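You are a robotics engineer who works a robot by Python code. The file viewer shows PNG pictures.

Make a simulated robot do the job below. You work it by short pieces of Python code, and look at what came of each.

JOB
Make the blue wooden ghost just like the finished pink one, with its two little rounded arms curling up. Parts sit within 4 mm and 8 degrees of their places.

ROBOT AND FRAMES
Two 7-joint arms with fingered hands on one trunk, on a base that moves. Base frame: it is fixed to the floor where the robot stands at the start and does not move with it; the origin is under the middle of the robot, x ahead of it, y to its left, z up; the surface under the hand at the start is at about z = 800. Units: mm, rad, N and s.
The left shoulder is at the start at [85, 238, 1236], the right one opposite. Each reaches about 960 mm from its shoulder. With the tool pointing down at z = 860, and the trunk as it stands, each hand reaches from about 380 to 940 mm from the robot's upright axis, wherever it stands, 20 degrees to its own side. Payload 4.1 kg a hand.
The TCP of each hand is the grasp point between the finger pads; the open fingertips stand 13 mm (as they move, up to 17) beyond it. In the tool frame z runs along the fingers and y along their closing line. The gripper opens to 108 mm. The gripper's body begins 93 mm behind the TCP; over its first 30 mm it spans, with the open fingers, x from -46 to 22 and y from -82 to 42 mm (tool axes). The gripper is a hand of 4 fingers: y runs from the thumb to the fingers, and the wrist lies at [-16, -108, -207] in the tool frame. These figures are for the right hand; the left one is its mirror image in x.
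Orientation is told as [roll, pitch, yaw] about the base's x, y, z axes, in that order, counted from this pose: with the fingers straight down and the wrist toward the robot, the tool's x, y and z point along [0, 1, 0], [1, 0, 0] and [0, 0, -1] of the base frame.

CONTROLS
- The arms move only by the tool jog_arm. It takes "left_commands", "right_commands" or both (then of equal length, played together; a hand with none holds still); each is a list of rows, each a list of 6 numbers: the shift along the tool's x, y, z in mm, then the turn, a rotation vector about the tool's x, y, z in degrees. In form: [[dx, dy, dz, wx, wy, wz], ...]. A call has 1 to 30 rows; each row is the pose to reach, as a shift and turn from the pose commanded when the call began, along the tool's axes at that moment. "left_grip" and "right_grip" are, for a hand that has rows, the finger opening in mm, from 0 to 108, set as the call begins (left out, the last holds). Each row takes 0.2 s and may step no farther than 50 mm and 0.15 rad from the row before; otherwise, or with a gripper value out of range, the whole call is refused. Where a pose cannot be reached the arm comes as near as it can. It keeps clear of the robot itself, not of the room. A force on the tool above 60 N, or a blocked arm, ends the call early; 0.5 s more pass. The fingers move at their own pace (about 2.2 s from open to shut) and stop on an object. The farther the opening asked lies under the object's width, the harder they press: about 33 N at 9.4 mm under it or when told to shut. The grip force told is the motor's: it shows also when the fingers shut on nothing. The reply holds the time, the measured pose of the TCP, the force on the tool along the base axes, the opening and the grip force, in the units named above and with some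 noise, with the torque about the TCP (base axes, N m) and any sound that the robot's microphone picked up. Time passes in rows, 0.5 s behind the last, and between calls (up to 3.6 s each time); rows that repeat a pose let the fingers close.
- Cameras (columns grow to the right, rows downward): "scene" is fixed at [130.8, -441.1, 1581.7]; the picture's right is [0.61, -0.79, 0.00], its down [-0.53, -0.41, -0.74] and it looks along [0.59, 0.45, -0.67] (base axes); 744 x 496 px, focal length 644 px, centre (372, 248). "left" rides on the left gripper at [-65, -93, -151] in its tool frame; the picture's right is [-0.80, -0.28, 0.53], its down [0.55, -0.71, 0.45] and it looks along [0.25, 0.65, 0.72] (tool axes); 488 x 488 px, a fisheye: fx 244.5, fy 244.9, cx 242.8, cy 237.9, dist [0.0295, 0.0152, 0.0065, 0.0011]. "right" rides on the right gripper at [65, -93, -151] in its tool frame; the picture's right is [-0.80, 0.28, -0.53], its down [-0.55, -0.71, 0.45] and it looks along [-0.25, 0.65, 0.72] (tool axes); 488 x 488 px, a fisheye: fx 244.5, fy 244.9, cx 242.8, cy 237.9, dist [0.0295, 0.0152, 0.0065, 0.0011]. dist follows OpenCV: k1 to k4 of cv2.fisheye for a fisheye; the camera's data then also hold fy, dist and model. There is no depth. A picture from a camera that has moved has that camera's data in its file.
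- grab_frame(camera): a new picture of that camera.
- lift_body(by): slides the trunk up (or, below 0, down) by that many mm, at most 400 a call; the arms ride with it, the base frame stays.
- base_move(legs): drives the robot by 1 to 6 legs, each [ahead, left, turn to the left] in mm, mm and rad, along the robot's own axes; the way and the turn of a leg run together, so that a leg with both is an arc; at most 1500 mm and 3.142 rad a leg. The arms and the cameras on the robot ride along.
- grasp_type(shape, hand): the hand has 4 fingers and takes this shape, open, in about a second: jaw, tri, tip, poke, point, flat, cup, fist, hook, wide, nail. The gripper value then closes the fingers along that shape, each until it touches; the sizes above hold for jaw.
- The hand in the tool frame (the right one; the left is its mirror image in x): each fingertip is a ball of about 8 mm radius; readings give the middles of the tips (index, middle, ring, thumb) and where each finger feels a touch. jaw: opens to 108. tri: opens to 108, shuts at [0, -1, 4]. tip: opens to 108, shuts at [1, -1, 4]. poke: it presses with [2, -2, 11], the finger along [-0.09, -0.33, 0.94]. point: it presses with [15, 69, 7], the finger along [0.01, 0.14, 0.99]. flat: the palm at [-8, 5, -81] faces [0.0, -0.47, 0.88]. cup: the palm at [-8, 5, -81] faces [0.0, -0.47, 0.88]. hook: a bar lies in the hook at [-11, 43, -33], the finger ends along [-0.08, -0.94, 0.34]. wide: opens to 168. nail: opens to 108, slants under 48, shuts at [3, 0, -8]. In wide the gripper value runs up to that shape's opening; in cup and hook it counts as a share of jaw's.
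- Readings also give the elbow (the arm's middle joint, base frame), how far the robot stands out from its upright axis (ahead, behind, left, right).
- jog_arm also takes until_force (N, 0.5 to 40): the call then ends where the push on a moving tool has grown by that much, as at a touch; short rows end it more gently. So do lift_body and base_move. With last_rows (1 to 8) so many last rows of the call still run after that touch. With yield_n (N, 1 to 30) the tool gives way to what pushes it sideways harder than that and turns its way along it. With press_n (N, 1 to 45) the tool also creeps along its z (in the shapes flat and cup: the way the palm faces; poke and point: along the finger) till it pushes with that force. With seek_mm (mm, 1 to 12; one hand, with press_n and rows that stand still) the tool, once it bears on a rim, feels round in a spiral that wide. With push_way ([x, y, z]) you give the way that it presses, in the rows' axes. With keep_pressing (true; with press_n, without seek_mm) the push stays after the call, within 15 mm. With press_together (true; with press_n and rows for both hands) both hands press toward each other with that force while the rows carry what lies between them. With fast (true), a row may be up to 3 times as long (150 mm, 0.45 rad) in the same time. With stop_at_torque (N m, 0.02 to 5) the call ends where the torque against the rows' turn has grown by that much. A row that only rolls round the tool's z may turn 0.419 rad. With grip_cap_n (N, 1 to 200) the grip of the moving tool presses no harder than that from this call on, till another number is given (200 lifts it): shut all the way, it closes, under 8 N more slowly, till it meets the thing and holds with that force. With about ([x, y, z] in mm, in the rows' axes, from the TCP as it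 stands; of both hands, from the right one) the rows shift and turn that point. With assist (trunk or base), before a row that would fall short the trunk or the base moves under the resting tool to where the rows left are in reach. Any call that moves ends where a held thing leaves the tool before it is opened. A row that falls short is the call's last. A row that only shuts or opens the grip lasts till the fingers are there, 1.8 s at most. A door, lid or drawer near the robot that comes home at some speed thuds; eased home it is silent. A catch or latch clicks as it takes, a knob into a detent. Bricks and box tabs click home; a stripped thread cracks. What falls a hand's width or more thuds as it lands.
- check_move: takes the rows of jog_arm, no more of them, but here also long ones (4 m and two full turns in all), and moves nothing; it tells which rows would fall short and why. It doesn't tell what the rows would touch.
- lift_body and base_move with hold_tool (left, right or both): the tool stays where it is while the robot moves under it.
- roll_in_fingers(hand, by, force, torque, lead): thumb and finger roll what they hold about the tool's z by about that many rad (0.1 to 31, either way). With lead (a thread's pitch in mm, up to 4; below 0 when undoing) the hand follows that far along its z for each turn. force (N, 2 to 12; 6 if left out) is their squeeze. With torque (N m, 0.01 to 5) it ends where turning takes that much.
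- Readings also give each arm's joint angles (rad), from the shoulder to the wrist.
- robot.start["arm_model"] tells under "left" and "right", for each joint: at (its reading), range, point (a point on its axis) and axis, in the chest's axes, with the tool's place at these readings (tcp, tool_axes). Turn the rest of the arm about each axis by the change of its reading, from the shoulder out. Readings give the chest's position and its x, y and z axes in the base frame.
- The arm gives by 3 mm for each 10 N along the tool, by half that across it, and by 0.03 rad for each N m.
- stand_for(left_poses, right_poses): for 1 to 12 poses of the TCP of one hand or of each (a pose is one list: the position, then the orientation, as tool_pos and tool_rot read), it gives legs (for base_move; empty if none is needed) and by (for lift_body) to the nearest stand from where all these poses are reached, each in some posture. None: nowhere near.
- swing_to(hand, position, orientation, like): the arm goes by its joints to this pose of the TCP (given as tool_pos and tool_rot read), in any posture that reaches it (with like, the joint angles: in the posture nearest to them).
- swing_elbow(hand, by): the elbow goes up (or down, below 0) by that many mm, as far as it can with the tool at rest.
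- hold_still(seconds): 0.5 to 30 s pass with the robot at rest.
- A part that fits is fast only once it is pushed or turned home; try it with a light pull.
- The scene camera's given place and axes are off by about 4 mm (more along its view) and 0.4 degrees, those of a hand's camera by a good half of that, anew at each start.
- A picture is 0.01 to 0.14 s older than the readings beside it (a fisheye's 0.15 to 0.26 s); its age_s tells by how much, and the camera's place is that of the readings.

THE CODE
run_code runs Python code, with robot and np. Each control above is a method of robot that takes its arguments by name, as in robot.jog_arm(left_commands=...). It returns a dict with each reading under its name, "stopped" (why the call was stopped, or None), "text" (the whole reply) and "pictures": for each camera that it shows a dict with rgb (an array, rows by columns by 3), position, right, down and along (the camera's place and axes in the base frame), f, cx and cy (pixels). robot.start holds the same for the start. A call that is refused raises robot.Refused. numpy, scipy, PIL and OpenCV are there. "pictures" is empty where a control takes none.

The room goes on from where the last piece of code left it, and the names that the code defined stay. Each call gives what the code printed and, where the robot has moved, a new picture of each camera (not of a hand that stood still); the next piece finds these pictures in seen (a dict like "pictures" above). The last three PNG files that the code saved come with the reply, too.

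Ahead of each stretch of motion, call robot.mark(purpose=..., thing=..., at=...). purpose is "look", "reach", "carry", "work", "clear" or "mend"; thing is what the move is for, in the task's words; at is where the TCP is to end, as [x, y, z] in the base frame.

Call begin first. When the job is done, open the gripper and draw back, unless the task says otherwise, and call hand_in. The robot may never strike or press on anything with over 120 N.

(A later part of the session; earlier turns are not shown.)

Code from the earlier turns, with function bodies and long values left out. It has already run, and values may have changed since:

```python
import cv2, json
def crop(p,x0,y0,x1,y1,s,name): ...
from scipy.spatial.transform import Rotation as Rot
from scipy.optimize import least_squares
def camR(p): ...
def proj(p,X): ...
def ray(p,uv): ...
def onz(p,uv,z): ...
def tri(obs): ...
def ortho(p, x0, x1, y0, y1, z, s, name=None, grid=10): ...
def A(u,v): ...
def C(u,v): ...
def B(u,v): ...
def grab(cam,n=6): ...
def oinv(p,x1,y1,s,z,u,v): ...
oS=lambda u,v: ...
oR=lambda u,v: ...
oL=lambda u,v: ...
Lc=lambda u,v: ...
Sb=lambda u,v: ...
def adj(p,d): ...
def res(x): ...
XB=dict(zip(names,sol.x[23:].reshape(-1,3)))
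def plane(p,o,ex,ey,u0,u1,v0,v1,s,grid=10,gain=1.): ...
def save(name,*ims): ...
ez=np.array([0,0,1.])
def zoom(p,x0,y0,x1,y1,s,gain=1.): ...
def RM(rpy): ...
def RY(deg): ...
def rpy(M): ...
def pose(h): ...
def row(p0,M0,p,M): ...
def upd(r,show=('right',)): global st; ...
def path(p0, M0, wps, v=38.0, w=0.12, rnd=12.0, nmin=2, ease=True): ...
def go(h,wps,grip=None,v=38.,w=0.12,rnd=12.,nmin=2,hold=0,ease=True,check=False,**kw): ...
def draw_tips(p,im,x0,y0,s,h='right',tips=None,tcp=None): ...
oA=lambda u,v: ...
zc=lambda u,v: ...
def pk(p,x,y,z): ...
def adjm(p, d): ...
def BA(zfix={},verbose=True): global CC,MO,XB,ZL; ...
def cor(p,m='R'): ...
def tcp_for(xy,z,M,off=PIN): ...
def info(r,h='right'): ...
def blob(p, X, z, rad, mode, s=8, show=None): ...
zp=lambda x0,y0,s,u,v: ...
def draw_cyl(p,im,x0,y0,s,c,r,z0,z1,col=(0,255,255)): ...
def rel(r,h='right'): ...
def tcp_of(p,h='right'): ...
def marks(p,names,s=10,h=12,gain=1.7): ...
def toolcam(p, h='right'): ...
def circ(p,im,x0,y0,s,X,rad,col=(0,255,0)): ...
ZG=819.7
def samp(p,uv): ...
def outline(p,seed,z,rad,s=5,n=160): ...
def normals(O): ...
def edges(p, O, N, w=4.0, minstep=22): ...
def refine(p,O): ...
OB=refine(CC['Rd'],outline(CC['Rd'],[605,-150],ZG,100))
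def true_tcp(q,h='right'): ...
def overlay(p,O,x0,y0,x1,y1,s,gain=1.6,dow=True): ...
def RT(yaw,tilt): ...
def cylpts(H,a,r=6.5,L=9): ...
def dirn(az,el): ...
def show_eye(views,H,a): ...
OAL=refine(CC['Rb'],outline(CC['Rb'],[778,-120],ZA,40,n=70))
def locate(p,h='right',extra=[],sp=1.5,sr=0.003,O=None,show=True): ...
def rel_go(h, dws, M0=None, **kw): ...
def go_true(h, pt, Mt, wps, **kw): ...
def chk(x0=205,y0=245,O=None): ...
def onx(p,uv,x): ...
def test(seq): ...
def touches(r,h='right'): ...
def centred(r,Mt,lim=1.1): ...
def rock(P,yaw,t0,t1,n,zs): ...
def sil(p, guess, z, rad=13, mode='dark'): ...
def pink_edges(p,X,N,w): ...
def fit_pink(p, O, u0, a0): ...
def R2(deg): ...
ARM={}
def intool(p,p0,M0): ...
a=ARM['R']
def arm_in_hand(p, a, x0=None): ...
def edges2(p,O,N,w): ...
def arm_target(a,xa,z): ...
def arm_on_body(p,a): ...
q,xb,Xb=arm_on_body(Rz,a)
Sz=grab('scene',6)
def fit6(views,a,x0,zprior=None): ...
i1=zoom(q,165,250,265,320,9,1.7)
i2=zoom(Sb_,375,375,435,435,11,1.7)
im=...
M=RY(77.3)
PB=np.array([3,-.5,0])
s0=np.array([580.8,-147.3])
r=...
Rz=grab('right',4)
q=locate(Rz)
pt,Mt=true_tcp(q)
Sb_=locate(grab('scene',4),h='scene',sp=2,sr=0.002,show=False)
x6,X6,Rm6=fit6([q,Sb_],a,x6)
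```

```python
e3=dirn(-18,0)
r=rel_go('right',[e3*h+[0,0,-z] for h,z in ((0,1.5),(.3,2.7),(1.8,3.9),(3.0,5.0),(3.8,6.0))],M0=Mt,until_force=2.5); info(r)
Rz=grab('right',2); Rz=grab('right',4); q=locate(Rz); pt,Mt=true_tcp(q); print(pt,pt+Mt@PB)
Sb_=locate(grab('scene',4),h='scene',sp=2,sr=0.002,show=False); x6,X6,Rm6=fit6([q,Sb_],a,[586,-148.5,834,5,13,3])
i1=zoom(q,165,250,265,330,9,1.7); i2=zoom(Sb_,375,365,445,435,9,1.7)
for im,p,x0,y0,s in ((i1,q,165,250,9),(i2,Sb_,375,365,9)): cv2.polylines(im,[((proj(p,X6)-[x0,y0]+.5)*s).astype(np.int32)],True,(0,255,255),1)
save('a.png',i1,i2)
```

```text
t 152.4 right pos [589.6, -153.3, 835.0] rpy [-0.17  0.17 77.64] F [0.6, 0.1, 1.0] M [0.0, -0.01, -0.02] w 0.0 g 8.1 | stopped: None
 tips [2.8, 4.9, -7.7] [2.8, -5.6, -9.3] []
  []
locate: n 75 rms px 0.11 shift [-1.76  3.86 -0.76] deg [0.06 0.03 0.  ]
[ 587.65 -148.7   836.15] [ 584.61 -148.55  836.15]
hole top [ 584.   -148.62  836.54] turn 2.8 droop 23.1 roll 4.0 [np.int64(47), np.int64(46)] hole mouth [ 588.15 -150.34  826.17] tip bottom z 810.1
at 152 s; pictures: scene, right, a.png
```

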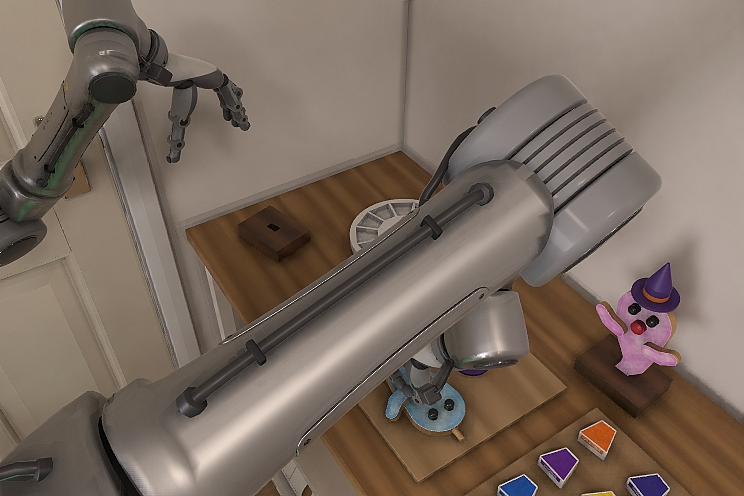

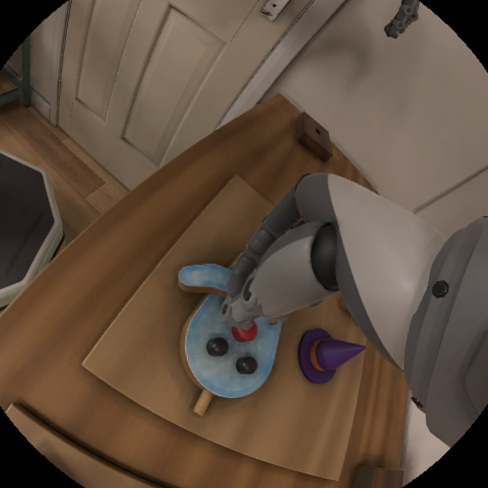

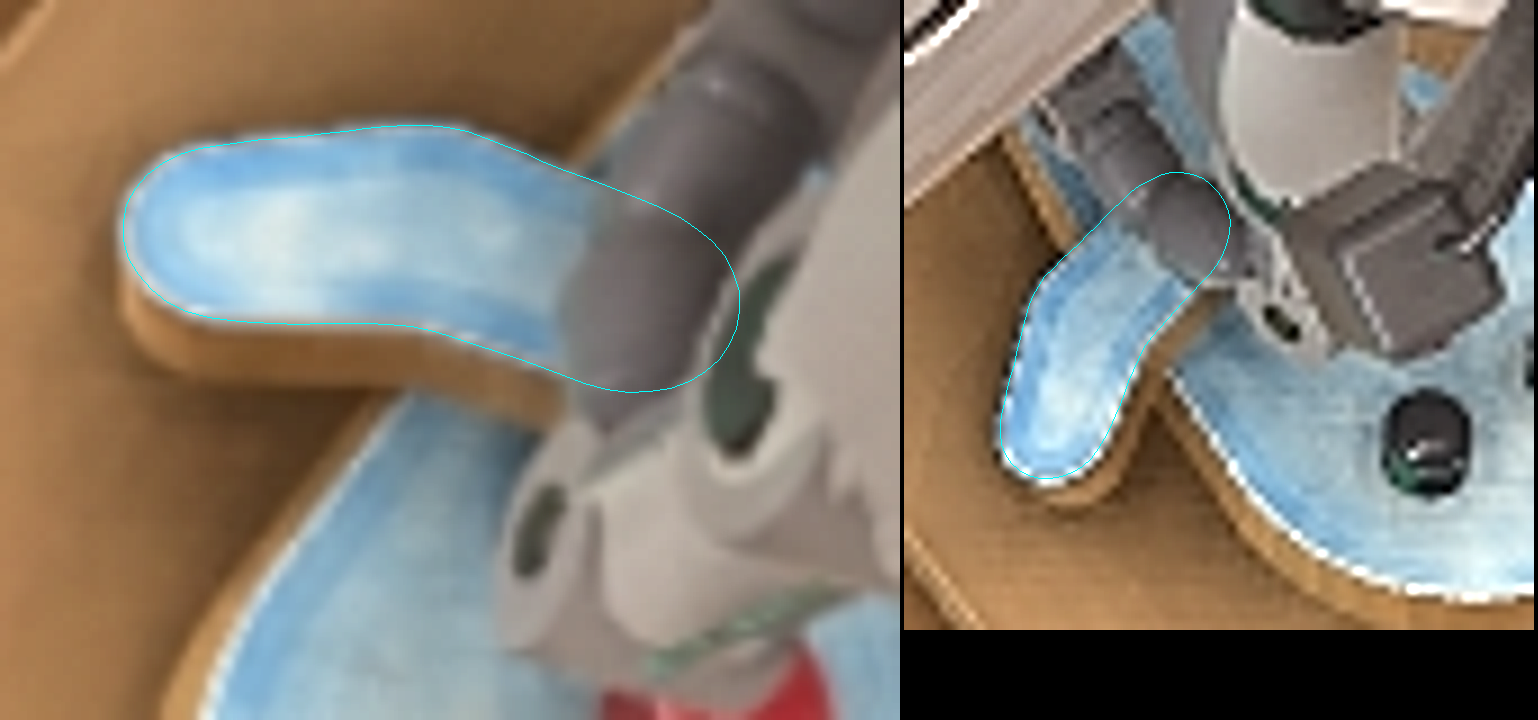

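```python
def look_arm(x0):
    global q,pt,Mt,x6,Sb_
    Rz=grab('right',2); Rz=grab('right',4); q=locate(Rz); pt,Mt=true_tcp(q); print('tcp',pt,'pinch',pt+Mt@PB)
    Sb_=locate(grab('scene',4),h='scene',sp=2,sr=0.002,show=False); x6,X6,Rm6=fit6([q,Sb_],a,x0)
    i1=zoom(q,165,240,265,330,9,1.7); i2=zoom(Sb_,375,365,445,435,9,1.7)
    for im,p,u0,v0,s in ((i1,q,165,240,9),(i2,Sb_,375,365,9)): cv2.polylines(im,[((proj(p,X6)-[u0,v0]+.5)*s).astype(np.int32)],True,(0,255,255),1)
    save('a.png',i1,i2)
e3=dirn(-12,0)
r=rel_go('right',[e3*h+[0,0,-z] for h,z in ((.9,.8),(1.8,1.8),(2.6,3.0))],M0=Mt,until_force=3); info(r)
look_arm([586,-149,834,4,13,3])
```

```text
t 153.5 right pos [592.2, -155.3, 832.1] rpy [-0.17  0.17 77.64] F [0.4, -0.2, 0.5] M [0.02, 0.02, -0.01] w 0.0 g 8.4 | stopped: None
 tips [2.8, 4.9, -7.7] [2.8, -5.6, -9.3] []
  []
locate: n 79 rms px 0.11 shift [-0.74  3.45 -0.41] deg [ 0.08 -0.01 -0.07]
tcp [ 590.2  -150.04  832.4 ] pinch [ 587.16 -149.89  832.4 ]
hole top [ 587.37 -149.5   832.92] turn 3.2 droop 6.3 roll 1.5 [np.int64(45), np.int64(43)] hole mouth [ 588.52 -150.05  821.7 ] tip bottom z 817.2
at 153 s; pictures: scene, right, a.png
```

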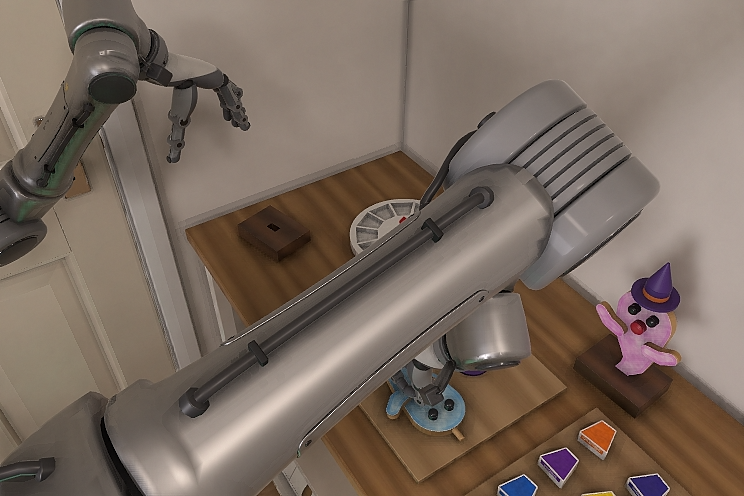

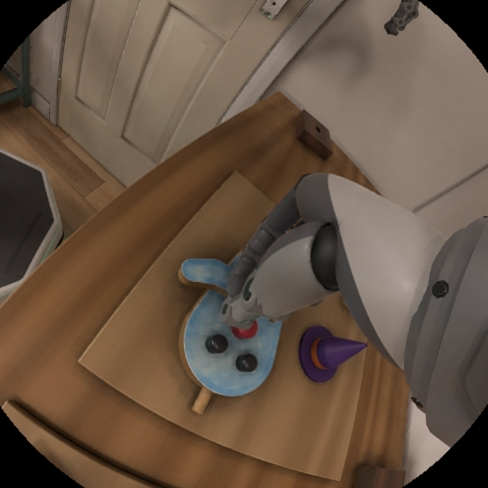

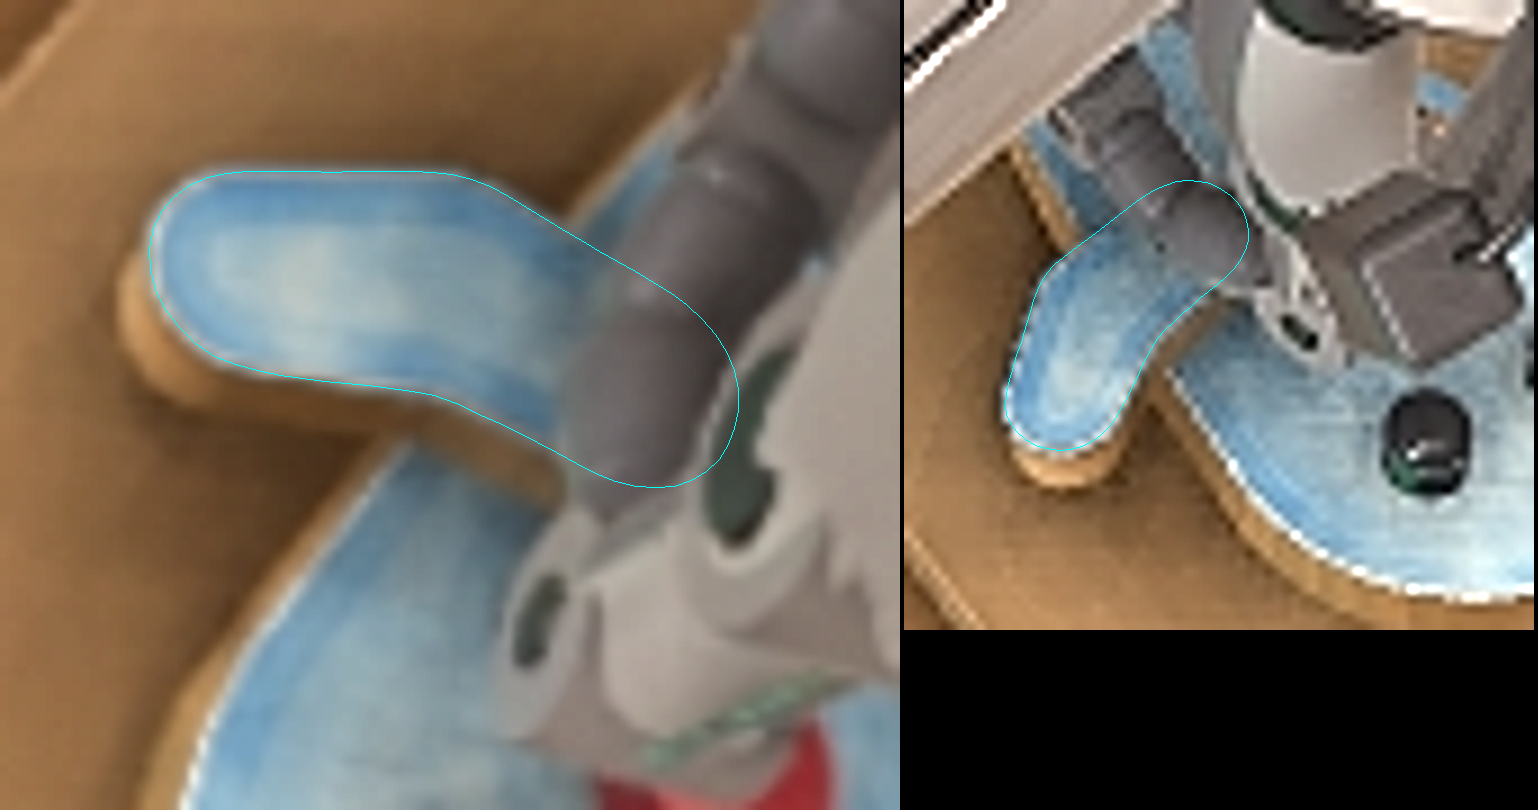

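```python
r=upd(robot.jog_arm(right_commands=[[-.2,0,.2,0,0,-2],[-.4,0,.4,0,0,-4.5],[-.5,0,.6,0,0,-5]],about=[2.5,-.5,0])); info(r)
look_arm([588,-149.5,832,5,4,1])
```

```text
t 154.6 right pos [593.3, -153.1, 831.4] rpy [-0.06  0.17 82.39] F [0.5, -0.3, 0.7] M [0.0, 0.01, -0.03] w 0.0 g 8.5 | stopped: None
 tips [2.8, 4.9, -7.7] [2.8, -5.6, -9.3] []
  []
locate: n 78 rms px 0.11 shift [-2.09  3.69 -1.48] deg [ 0.07  0.05 -0.03]
tcp [ 590.83 -149.09  831.95] pinch [ 587.79 -149.19  831.95]
hole top [ 588.34 -149.68  831.85] turn 4.0 droop 1.6 roll 0.5 [np.int64(46), np.int64(36)] hole mouth [ 588.62 -149.83  820.55] tip bottom z 819.5
at 155 s; pictures: scene, right, a.png
```

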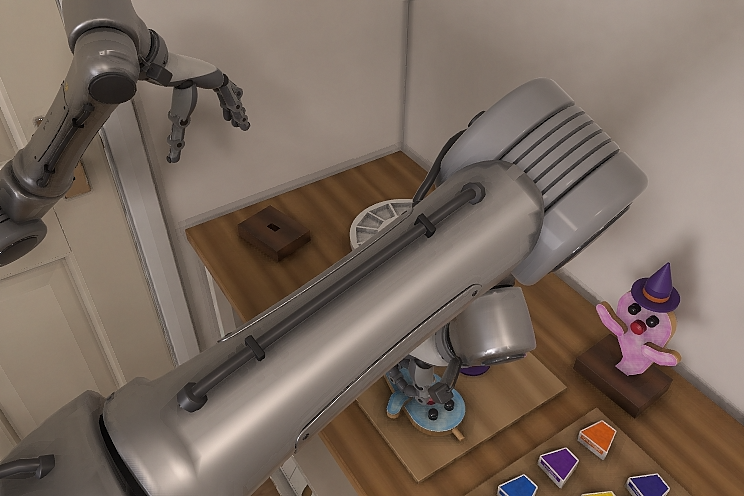

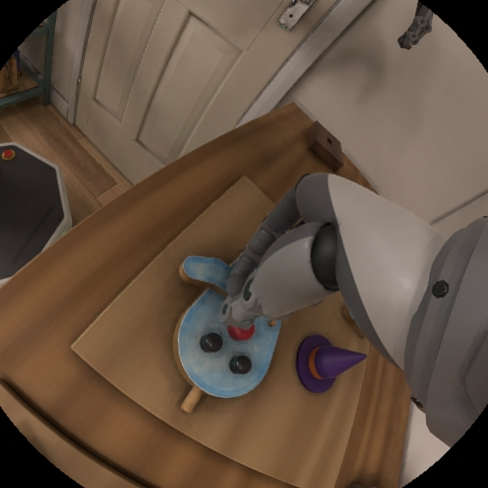

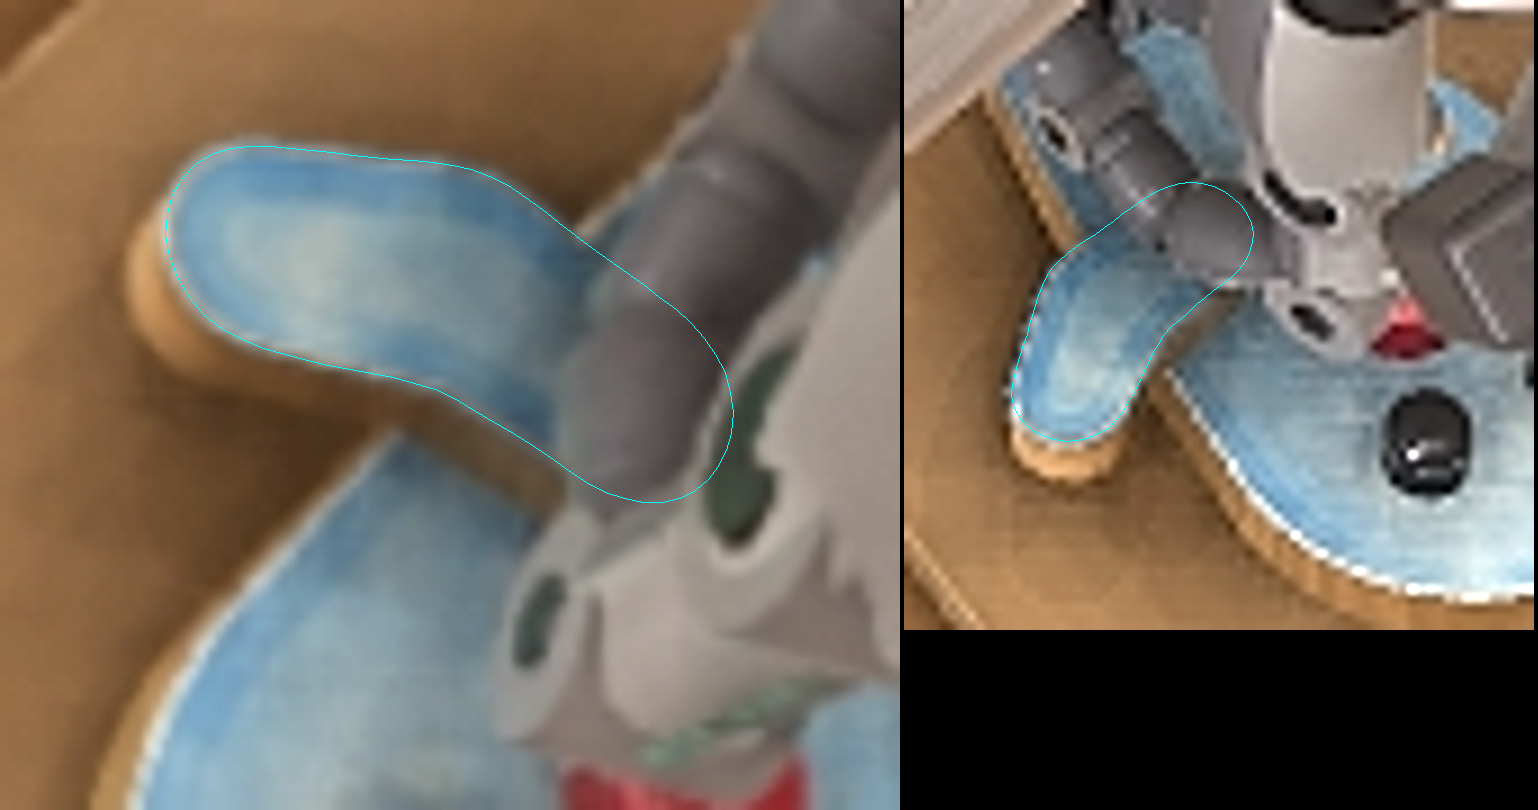

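```python
robot.mark(purpose='work',thing='first blue arm',at=[593,-153,830])
r=upd(robot.jog_arm(right_commands=[[0,0,0,0,0,-1.5]]+[[0,0,0,0,0,-2.5]]*5,about=[2.5,-.5,0],press_n=12)); info(r)
look_arm([588,-149.5,831,5,1,0])
p0,M0=pose('right'); print(r['right_joint angles'])
test([([600,-145,860],RY(82)),([700,-110,870],RY(78)),([771,-118,840],RY(76)),([771,-118,809],RY(76)),([730,-115,870],RY(75)),([638,-168,850],RY(60)),([638,-168,821],RY(60))])
```

```text
t 156.3 right pos [593.3, -152.4, 828.7] rpy [-0.17 -0.34 85.31] F [-1.2, -0.7, 11.0] M [0.02, 0.09, 0.0] w 0.0 g 8.1 | stopped: None
 tips [4.0, 4.1, -8.7] [2.8, -5.6, -9.3] ['heard: snap']
  ['heard: snap']
locate: n 77 rms px 0.12 shift [-0.9   4.25 -0.37] deg [ 0.06  0.03 -0.  ]
tcp [ 591.06 -147.43  830.  ] pinch [ 588.03 -147.68  829.99]
hole top [ 588.31 -149.9   831.61] turn 4.0 droop 0.2 roll 0.1 [np.int64(46), np.int64(35)] hole mouth [ 588.34 -149.93  820.31] tip bottom z 820.2
[1.772, 0.639, -2.456, 1.484, -2.67, -0.476, -2.053]
every row is in reach
at 156 s; pictures: scene, a.png
```

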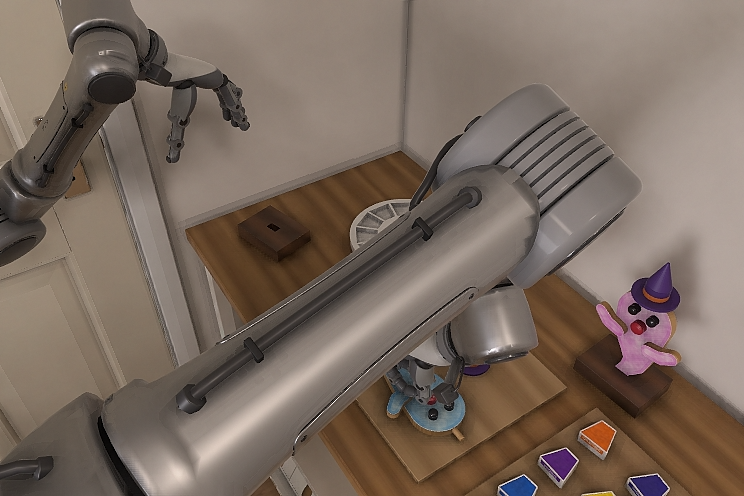

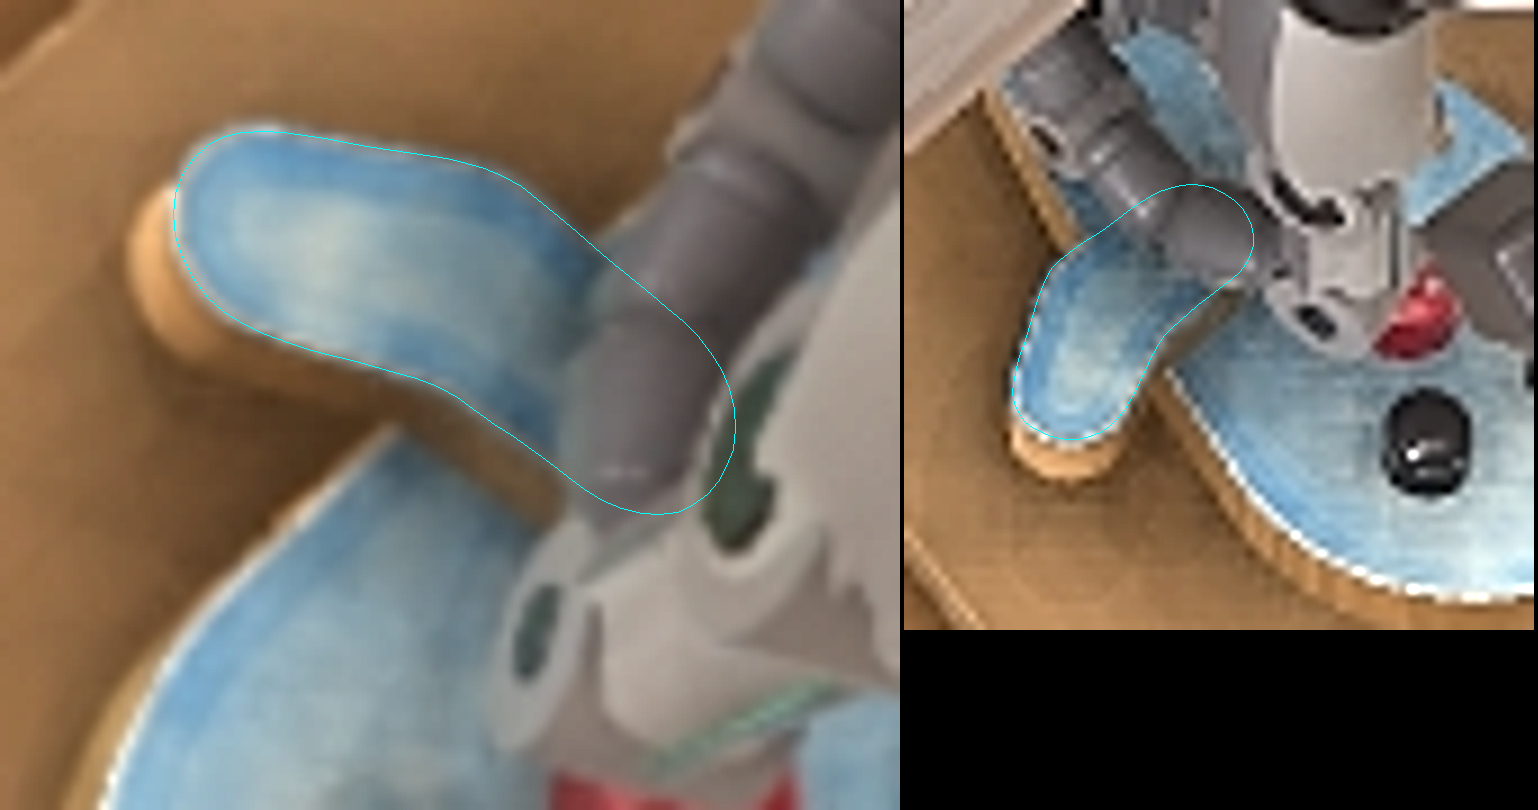

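```python
a=ARM['L']; G=a['h']+9.5*a['seg']; M=RY(80); HOLE=np.array([2.2,-0.6,0])
robot.mark(purpose='reach',thing='second blue arm',at=tcp_for(G,810,M,HOLE).tolist())
p0,M0=pose('right'); up=np.array([0,0,5])
wps=[(p0+[8,3,26]+up,M0),(np.array([700,-112,868])+up,RY(80)),(np.array([765,-118,862])+up,RY(80)),(tcp_for(G,834,M,HOLE)+up+[1,-3,0],M)]
go('right',wps+[(tcp_for(G,809,M,HOLE)+up+[1,-3,0],M)],check=True)
```

```text
9 every row is in reach
right fingertips at the last pose, as now bent (base frame): [[771.0, -118.0, 818.0], [783.0, -126.0, 873.0], [800.0, -131.0, 880.0], [771.0, -128.0, 818.0]]
at 156 s; pictures: scene
```

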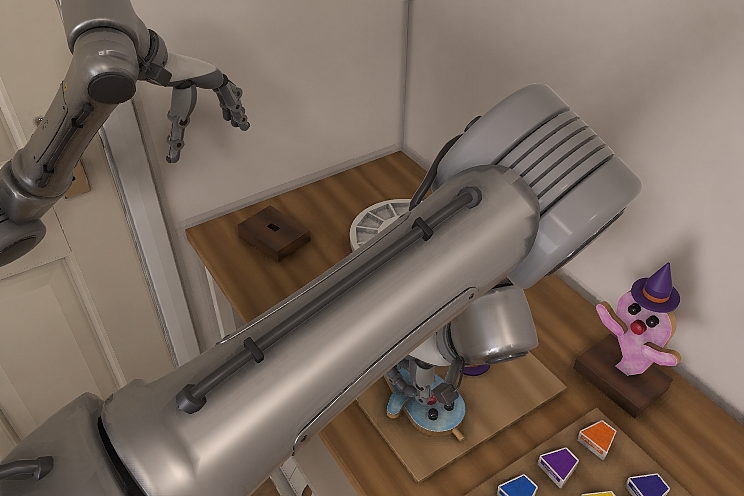

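```python
r=go('right',wps,grip=30,hold=1); info(r); print(r['right_joint angles'])
Rx=grab('right',2); Rx=grab('right',4); q=locate(Rx,O=[OAL]); pt,Mt=true_tcp(q); print(pt,np.degrees(rpy(Mt)),Mt.T@(G-pt))
save('a.png',overlay(q,OAL,190,245,290,345,9,1.6,False))
```

```text
t 159.2 right pos [773.0, -121.5, 833.5] rpy [ 0.    0.57 79.81] F [0.2, 0.5, -0.7] M [0.01, -0.02, -0.02] w 28.9 g 0.1 | stopped: None
 tips [1.3, 22.9, -7.2] [0.5, -23.2, -9.0] []
  []
[1.539, 0.297, -2.454, 0.487, -2.847, -0.969, -1.592]
locate: n 40 rms px 0.16 shift [1.41 2.14 0.33] deg [ 0.04 -0.03 -0.01]
[ 774.98 -118.    834.58] [-0.03  0.54 79.78] [ 3.72  0.6  15.37]
at 159 s; pictures: scene, right, a.png
```

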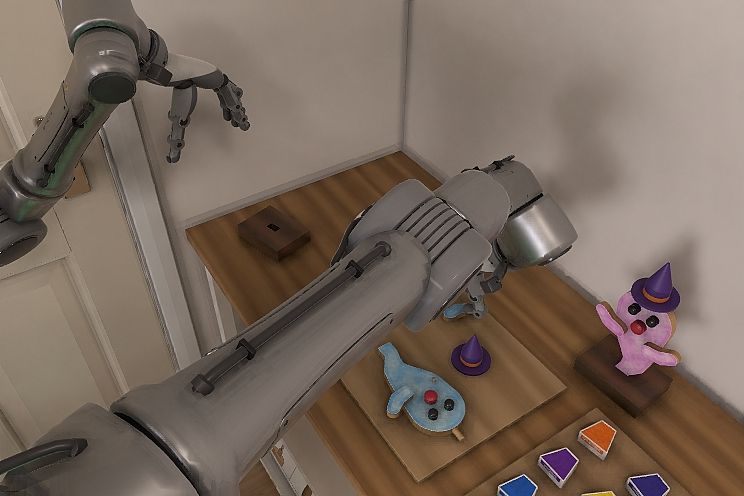

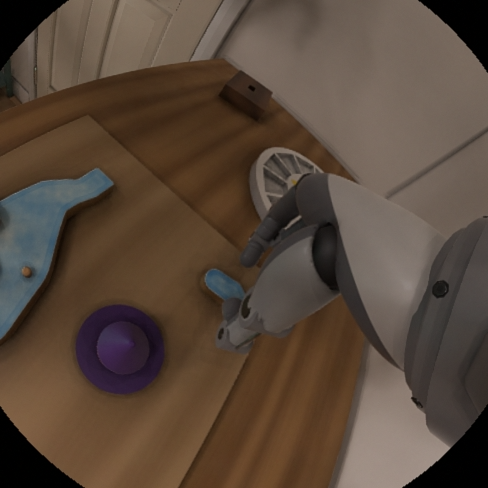

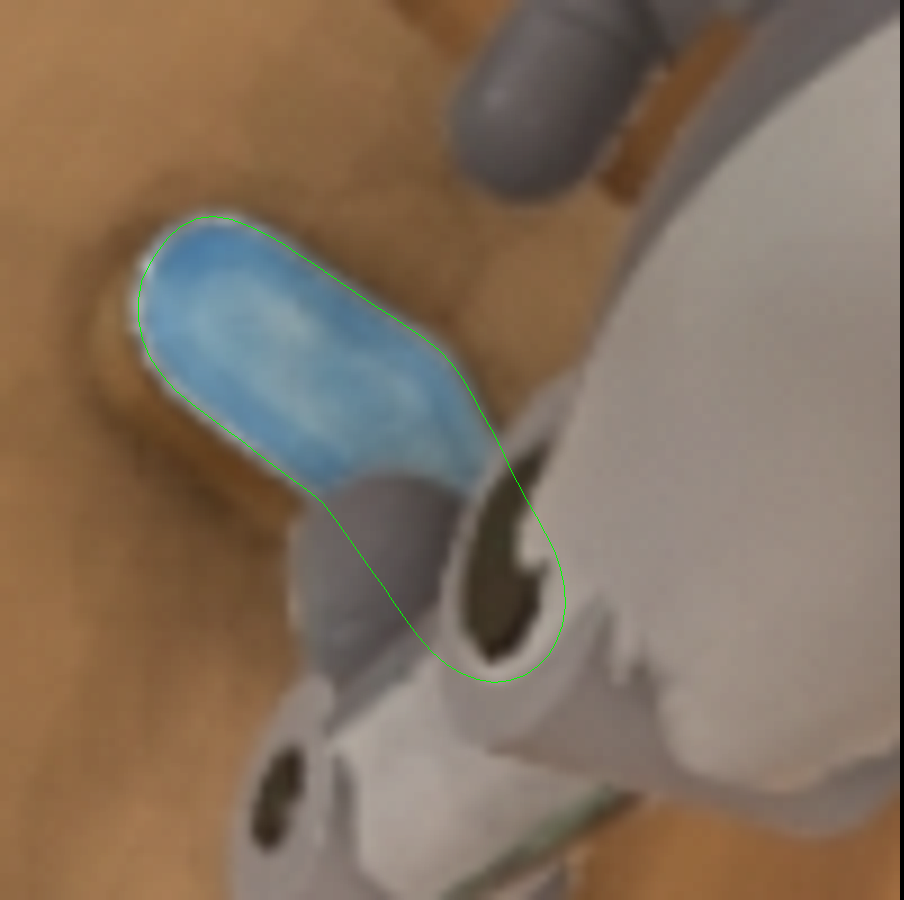

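```python
r=go_true('right',pt,Mt,[(tcp_for(G,814,M,HOLE)+[0,-.7,0],M)],v=9,ease=False)
r=upd(robot.jog_arm(right_commands=[[0,0,z,0,0,0] for z in (1.5,3,4.5,6,7.5)],until_force=2.2)); info(r)
Rx2=grab('right',2); Rx2=grab('right',4); q=locate(Rx2,O=[OAL]); pt,Mt=true_tcp(q); print(pt,np.degrees(rpy(Mt)),Mt.T@(G-pt))
save('a.png',overlay(q,OAL,190,235,290,335,9,1.6,False))
```

```text
t 160.2 right pos [772.8, -121.2, 811.5] rpy [ 0.11  0.   79.76] F [0.0, -0.2, 0.3] M [0.05, -0.02, 0.03] w 28.9 g 0.0 | stopped: None
t 161.8 right pos [774.2, -121.3, 808.6] rpy [ 0.11  0.   79.76] F [0.0, 0.4, 1.4] M [0.02, 0.0, 0.02] w 29.4 g 0.0 | stopped: stopped in row 5 (right hand): the force on the tool changed by as much as was asked; the commanded pose now lies on the row's line, as far along as the tool got
 tips [0.9, 23.1, -8.2] [0.5, -23.2, -9.0] ['right_touch: [[5.0, 19.7, 0.5], -, -, -]']
  ["stopped in row 5 (right hand): the force on the tool changed by as much as was asked; the commanded pose now lies on the row's line, as far along as the tool got"]
locate: n 29 rms px 0.15 shift [-0.39  2.64  0.13] deg [0.03 0.02 0.03]
[ 773.43 -117.68  809.96] [ 0.17 -0.13 79.76] [ 2.15  0.43 -9.23]
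at 162 s; pictures: scene, right, a.png
```

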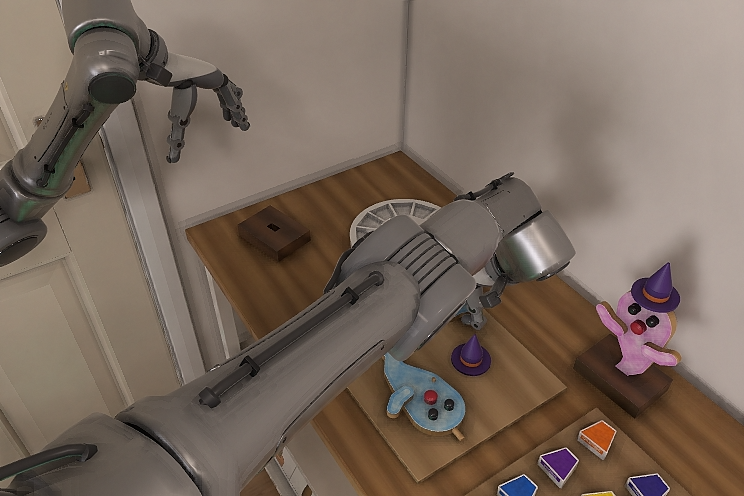

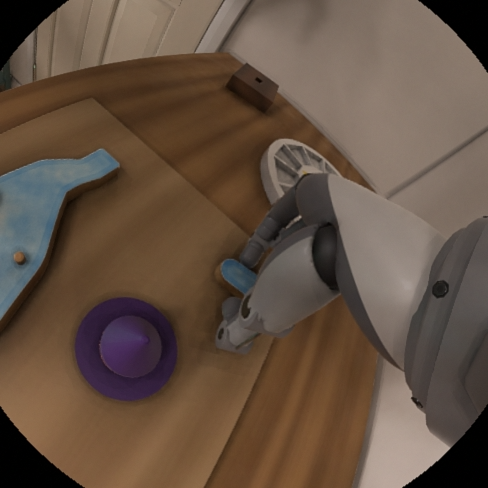

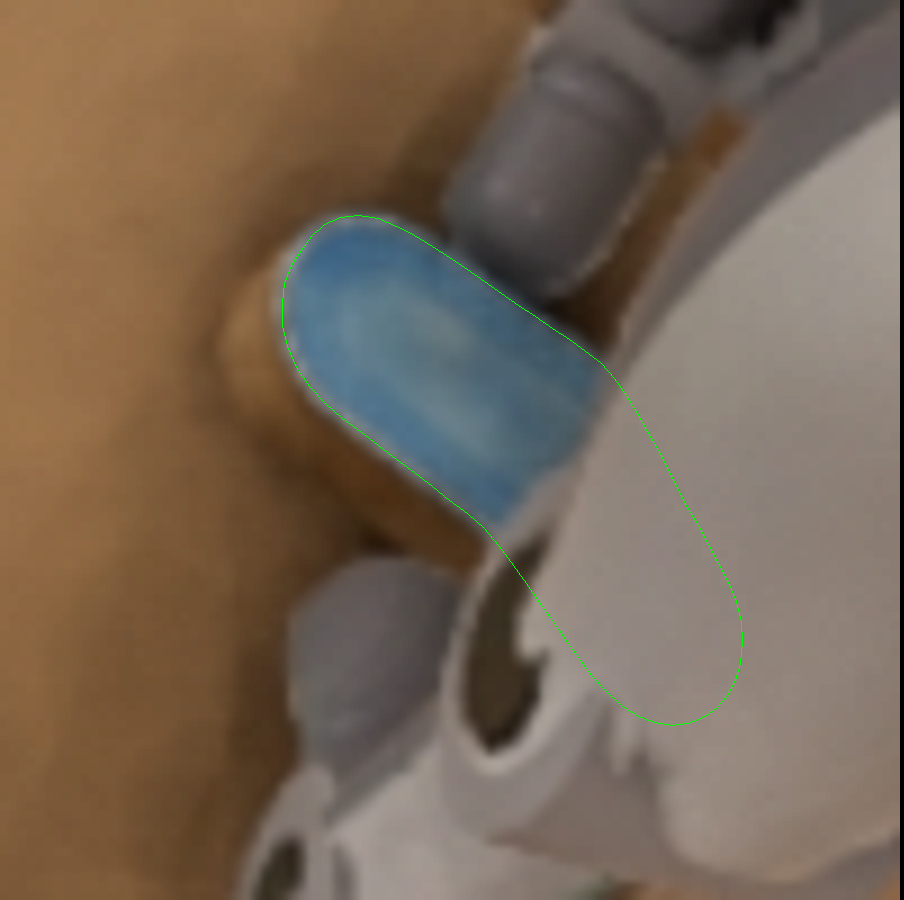

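```python
r=upd(robot.jog_arm(right_commands=[[0,.5,-.7,0,0,0]]*8,right_grip=0,grip_cap_n=7)); info(r)
robot.mark(purpose='carry',thing='second blue arm',at=[644,-171,822])
r=upd(robot.jog_arm(right_commands=[[0,0,-z,0,0,0] for z in (3,9,16)])); info(r); centred(r,Mt)
Ry=grab('right',2); Ry=grab('right',4); xa,Xa=arm_in_hand(Ry,a,np.array([11.6,0,-9.5,5,0]))
Ly=grab('left',5)
save('a.png',overlay(toolcam(Ry),Xa,190,235,290,335,9,1.6,False),zoom(Ly,410,125,470,195,10,1.8))
```

```text
t 164.8 right pos [772.3, -120.8, 808.3] rpy [ 0.11  0.   79.76] F [-0.2, -0.8, 0.8] M [0.0, -0.01, 0.0] w 14.5 g 6.8 | stopped: None
 tips [1.8, 16.6, -8.4] [0.2, -15.3, -8.1] ['right_touch: [[2.1, 10.5, -6.5], -, -, [0.9, -9.7, -8.3]]']
  []
t 166.4 right pos [774.1, -122.0, 825.8] rpy [ 0.11  0.   79.76] F [-0.3, 0.8, -0.3] M [0.0, 0.0, 0.01] w 14.2 g 6.4 | stopped: None
 tips [1.5, 17.5, -7.4] [0.4, -15.5, -8.7] ['right_touch: [[1.7, 11.6, -6.9], -, -, [0.1, -8.5, -7.7]]']
  []
contact offset (base axes) [ 0.05 -0.01 -0.75]
in hand: hole [11.85 -0.96] top -10.1 turn 3.2 tilt -2.6 n 21 rms 0.2
at 166 s; pictures: scene, right, a.png
```

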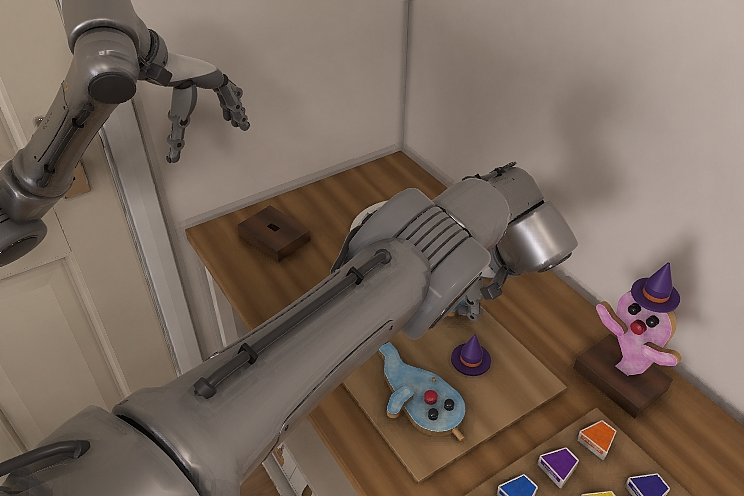

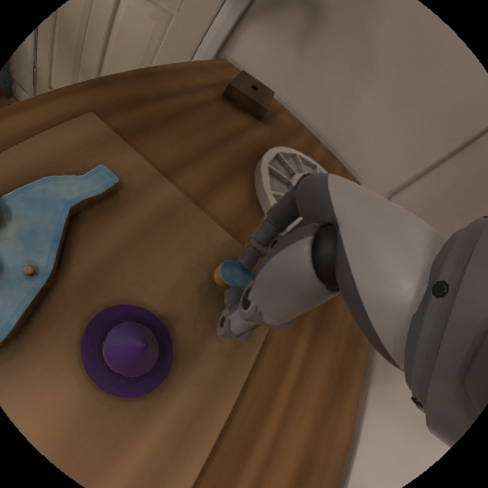

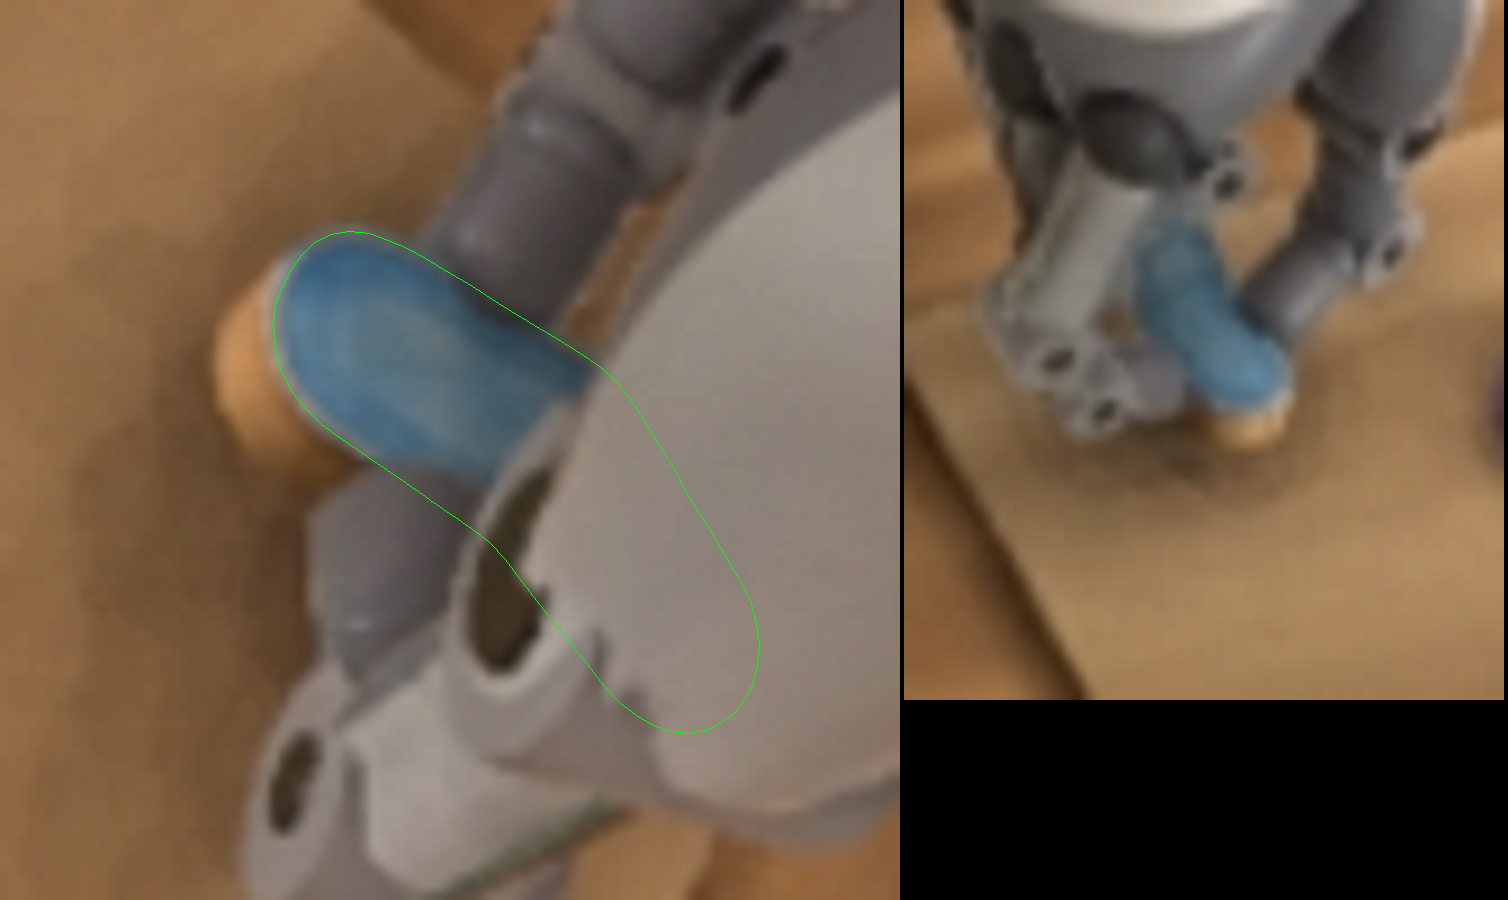

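```python
def arm_in_hand(p,a,x0,top=-9.,sgt=.3,stilt=.5):
    T=toolcam(p); O=a['O']; N=np.cross(normals(O),ez); s=a['seg']; sg=1 if a is ARM['R'] else -1
    Mq=RY(np.degrees(np.arctan2(s[1],s[0]))-90*sg); L=(O-a['h'])@Mq; NL=N@Mq; x=x0.copy()
    def X3(x):
        Rm=Rot.from_euler('zy',x[3:5],degrees=True).as_matrix(); return L@Rm.T+x[:3],NL@Rm.T
    for w in (4,2,2):
        X,Nn=X3(x); e,n,ok=edges(T,X,Nn,w)
        x=least_squares(lambda x:np.r_[((proj(T,X3(x)[0])-e)*n).sum(1)[ok]/.4,(x[2]-top)/sgt,x[4]/stilt,(x[3]-3.7)/2],x,loss='soft_l1').x
    print('in hand: hole',x[:2],'top',x[2].round(1),'turn',x[3].round(1),'tilt',x[4].round(1),'n',ok.sum(),'rms',np.std(((proj(T,X3(x)[0])-e)*n).sum(1)[ok]).round(2))
    return x,X3(x)[0]
xa,Xa=arm_in_hand(Ry,a,xa)
p0,M0=pose('right'); tp_,M=arm_target(a,xa,841); print(tp_,np.degrees(rpy(M)))
r=go('right',[(p0+[-6,4,38],M0),([700,-112,868],RY(74)),([648,-150,858],M),(tp_+[0,-3.5,0],M)],v=32,hold=1); info(r)
Rz=grab('right',2); Rz=grab('right',4); q=locate(Rz); pt,Mt=true_tcp(q); xa,Xa=arm_in_hand(Rz,a,xa)
tp_,M=arm_target(a,xa,841); print('true',pt,np.degrees(rpy(Mt)),'want',tp_,np.degrees(rpy(M)))
im=overlay(q,OB,160,220,290,365,7,1.6); cv2.polylines(im,[((proj(toolcam(q),Xa)-[160,220]+.5)*7).astype(np.int32)],True,(0,255,255),1); save('a.png',im,zoom(grab('scene',4),410,340,490,430,7,1.6))
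```

```text
in hand: hole [11.63 -0.28] top -9.0 turn 1.1 tilt -0.2 n 20 rms 0.21
[ 643.4  -170.92  841.  ] [ 0.    0.   60.69]
t 169.6 right pos [642.7, -173.4, 839.2] rpy [-0.11 -0.17 61.08] F [-0.7, 0.7, 0.6] M [-0.01, 0.02, 0.02] w 13.8 g 7.0 | stopped: None
 tips [2.0, 15.7, -6.8] [0.4, -15.5, -8.7] ['right_touch: [[1.0, 10.2, -7.2], -, -, [0.5, -9.1, -7.4]]']
  []
locate: n 124 rms px 0.13 shift [-1.21  3.93  0.03] deg [-0.02  0.   -0.26]
in hand: hole [11.23 -0.51] top -9.0 turn 1.7 tilt -0.2 n 17 rms 0.19
true [ 641.53 -168.81  840.87] [-0.1  -0.2  60.82] want [ 643.21 -170.41  841.  ] [ 0.    0.   61.26]
at 170 s; pictures: scene, right, a.png
```

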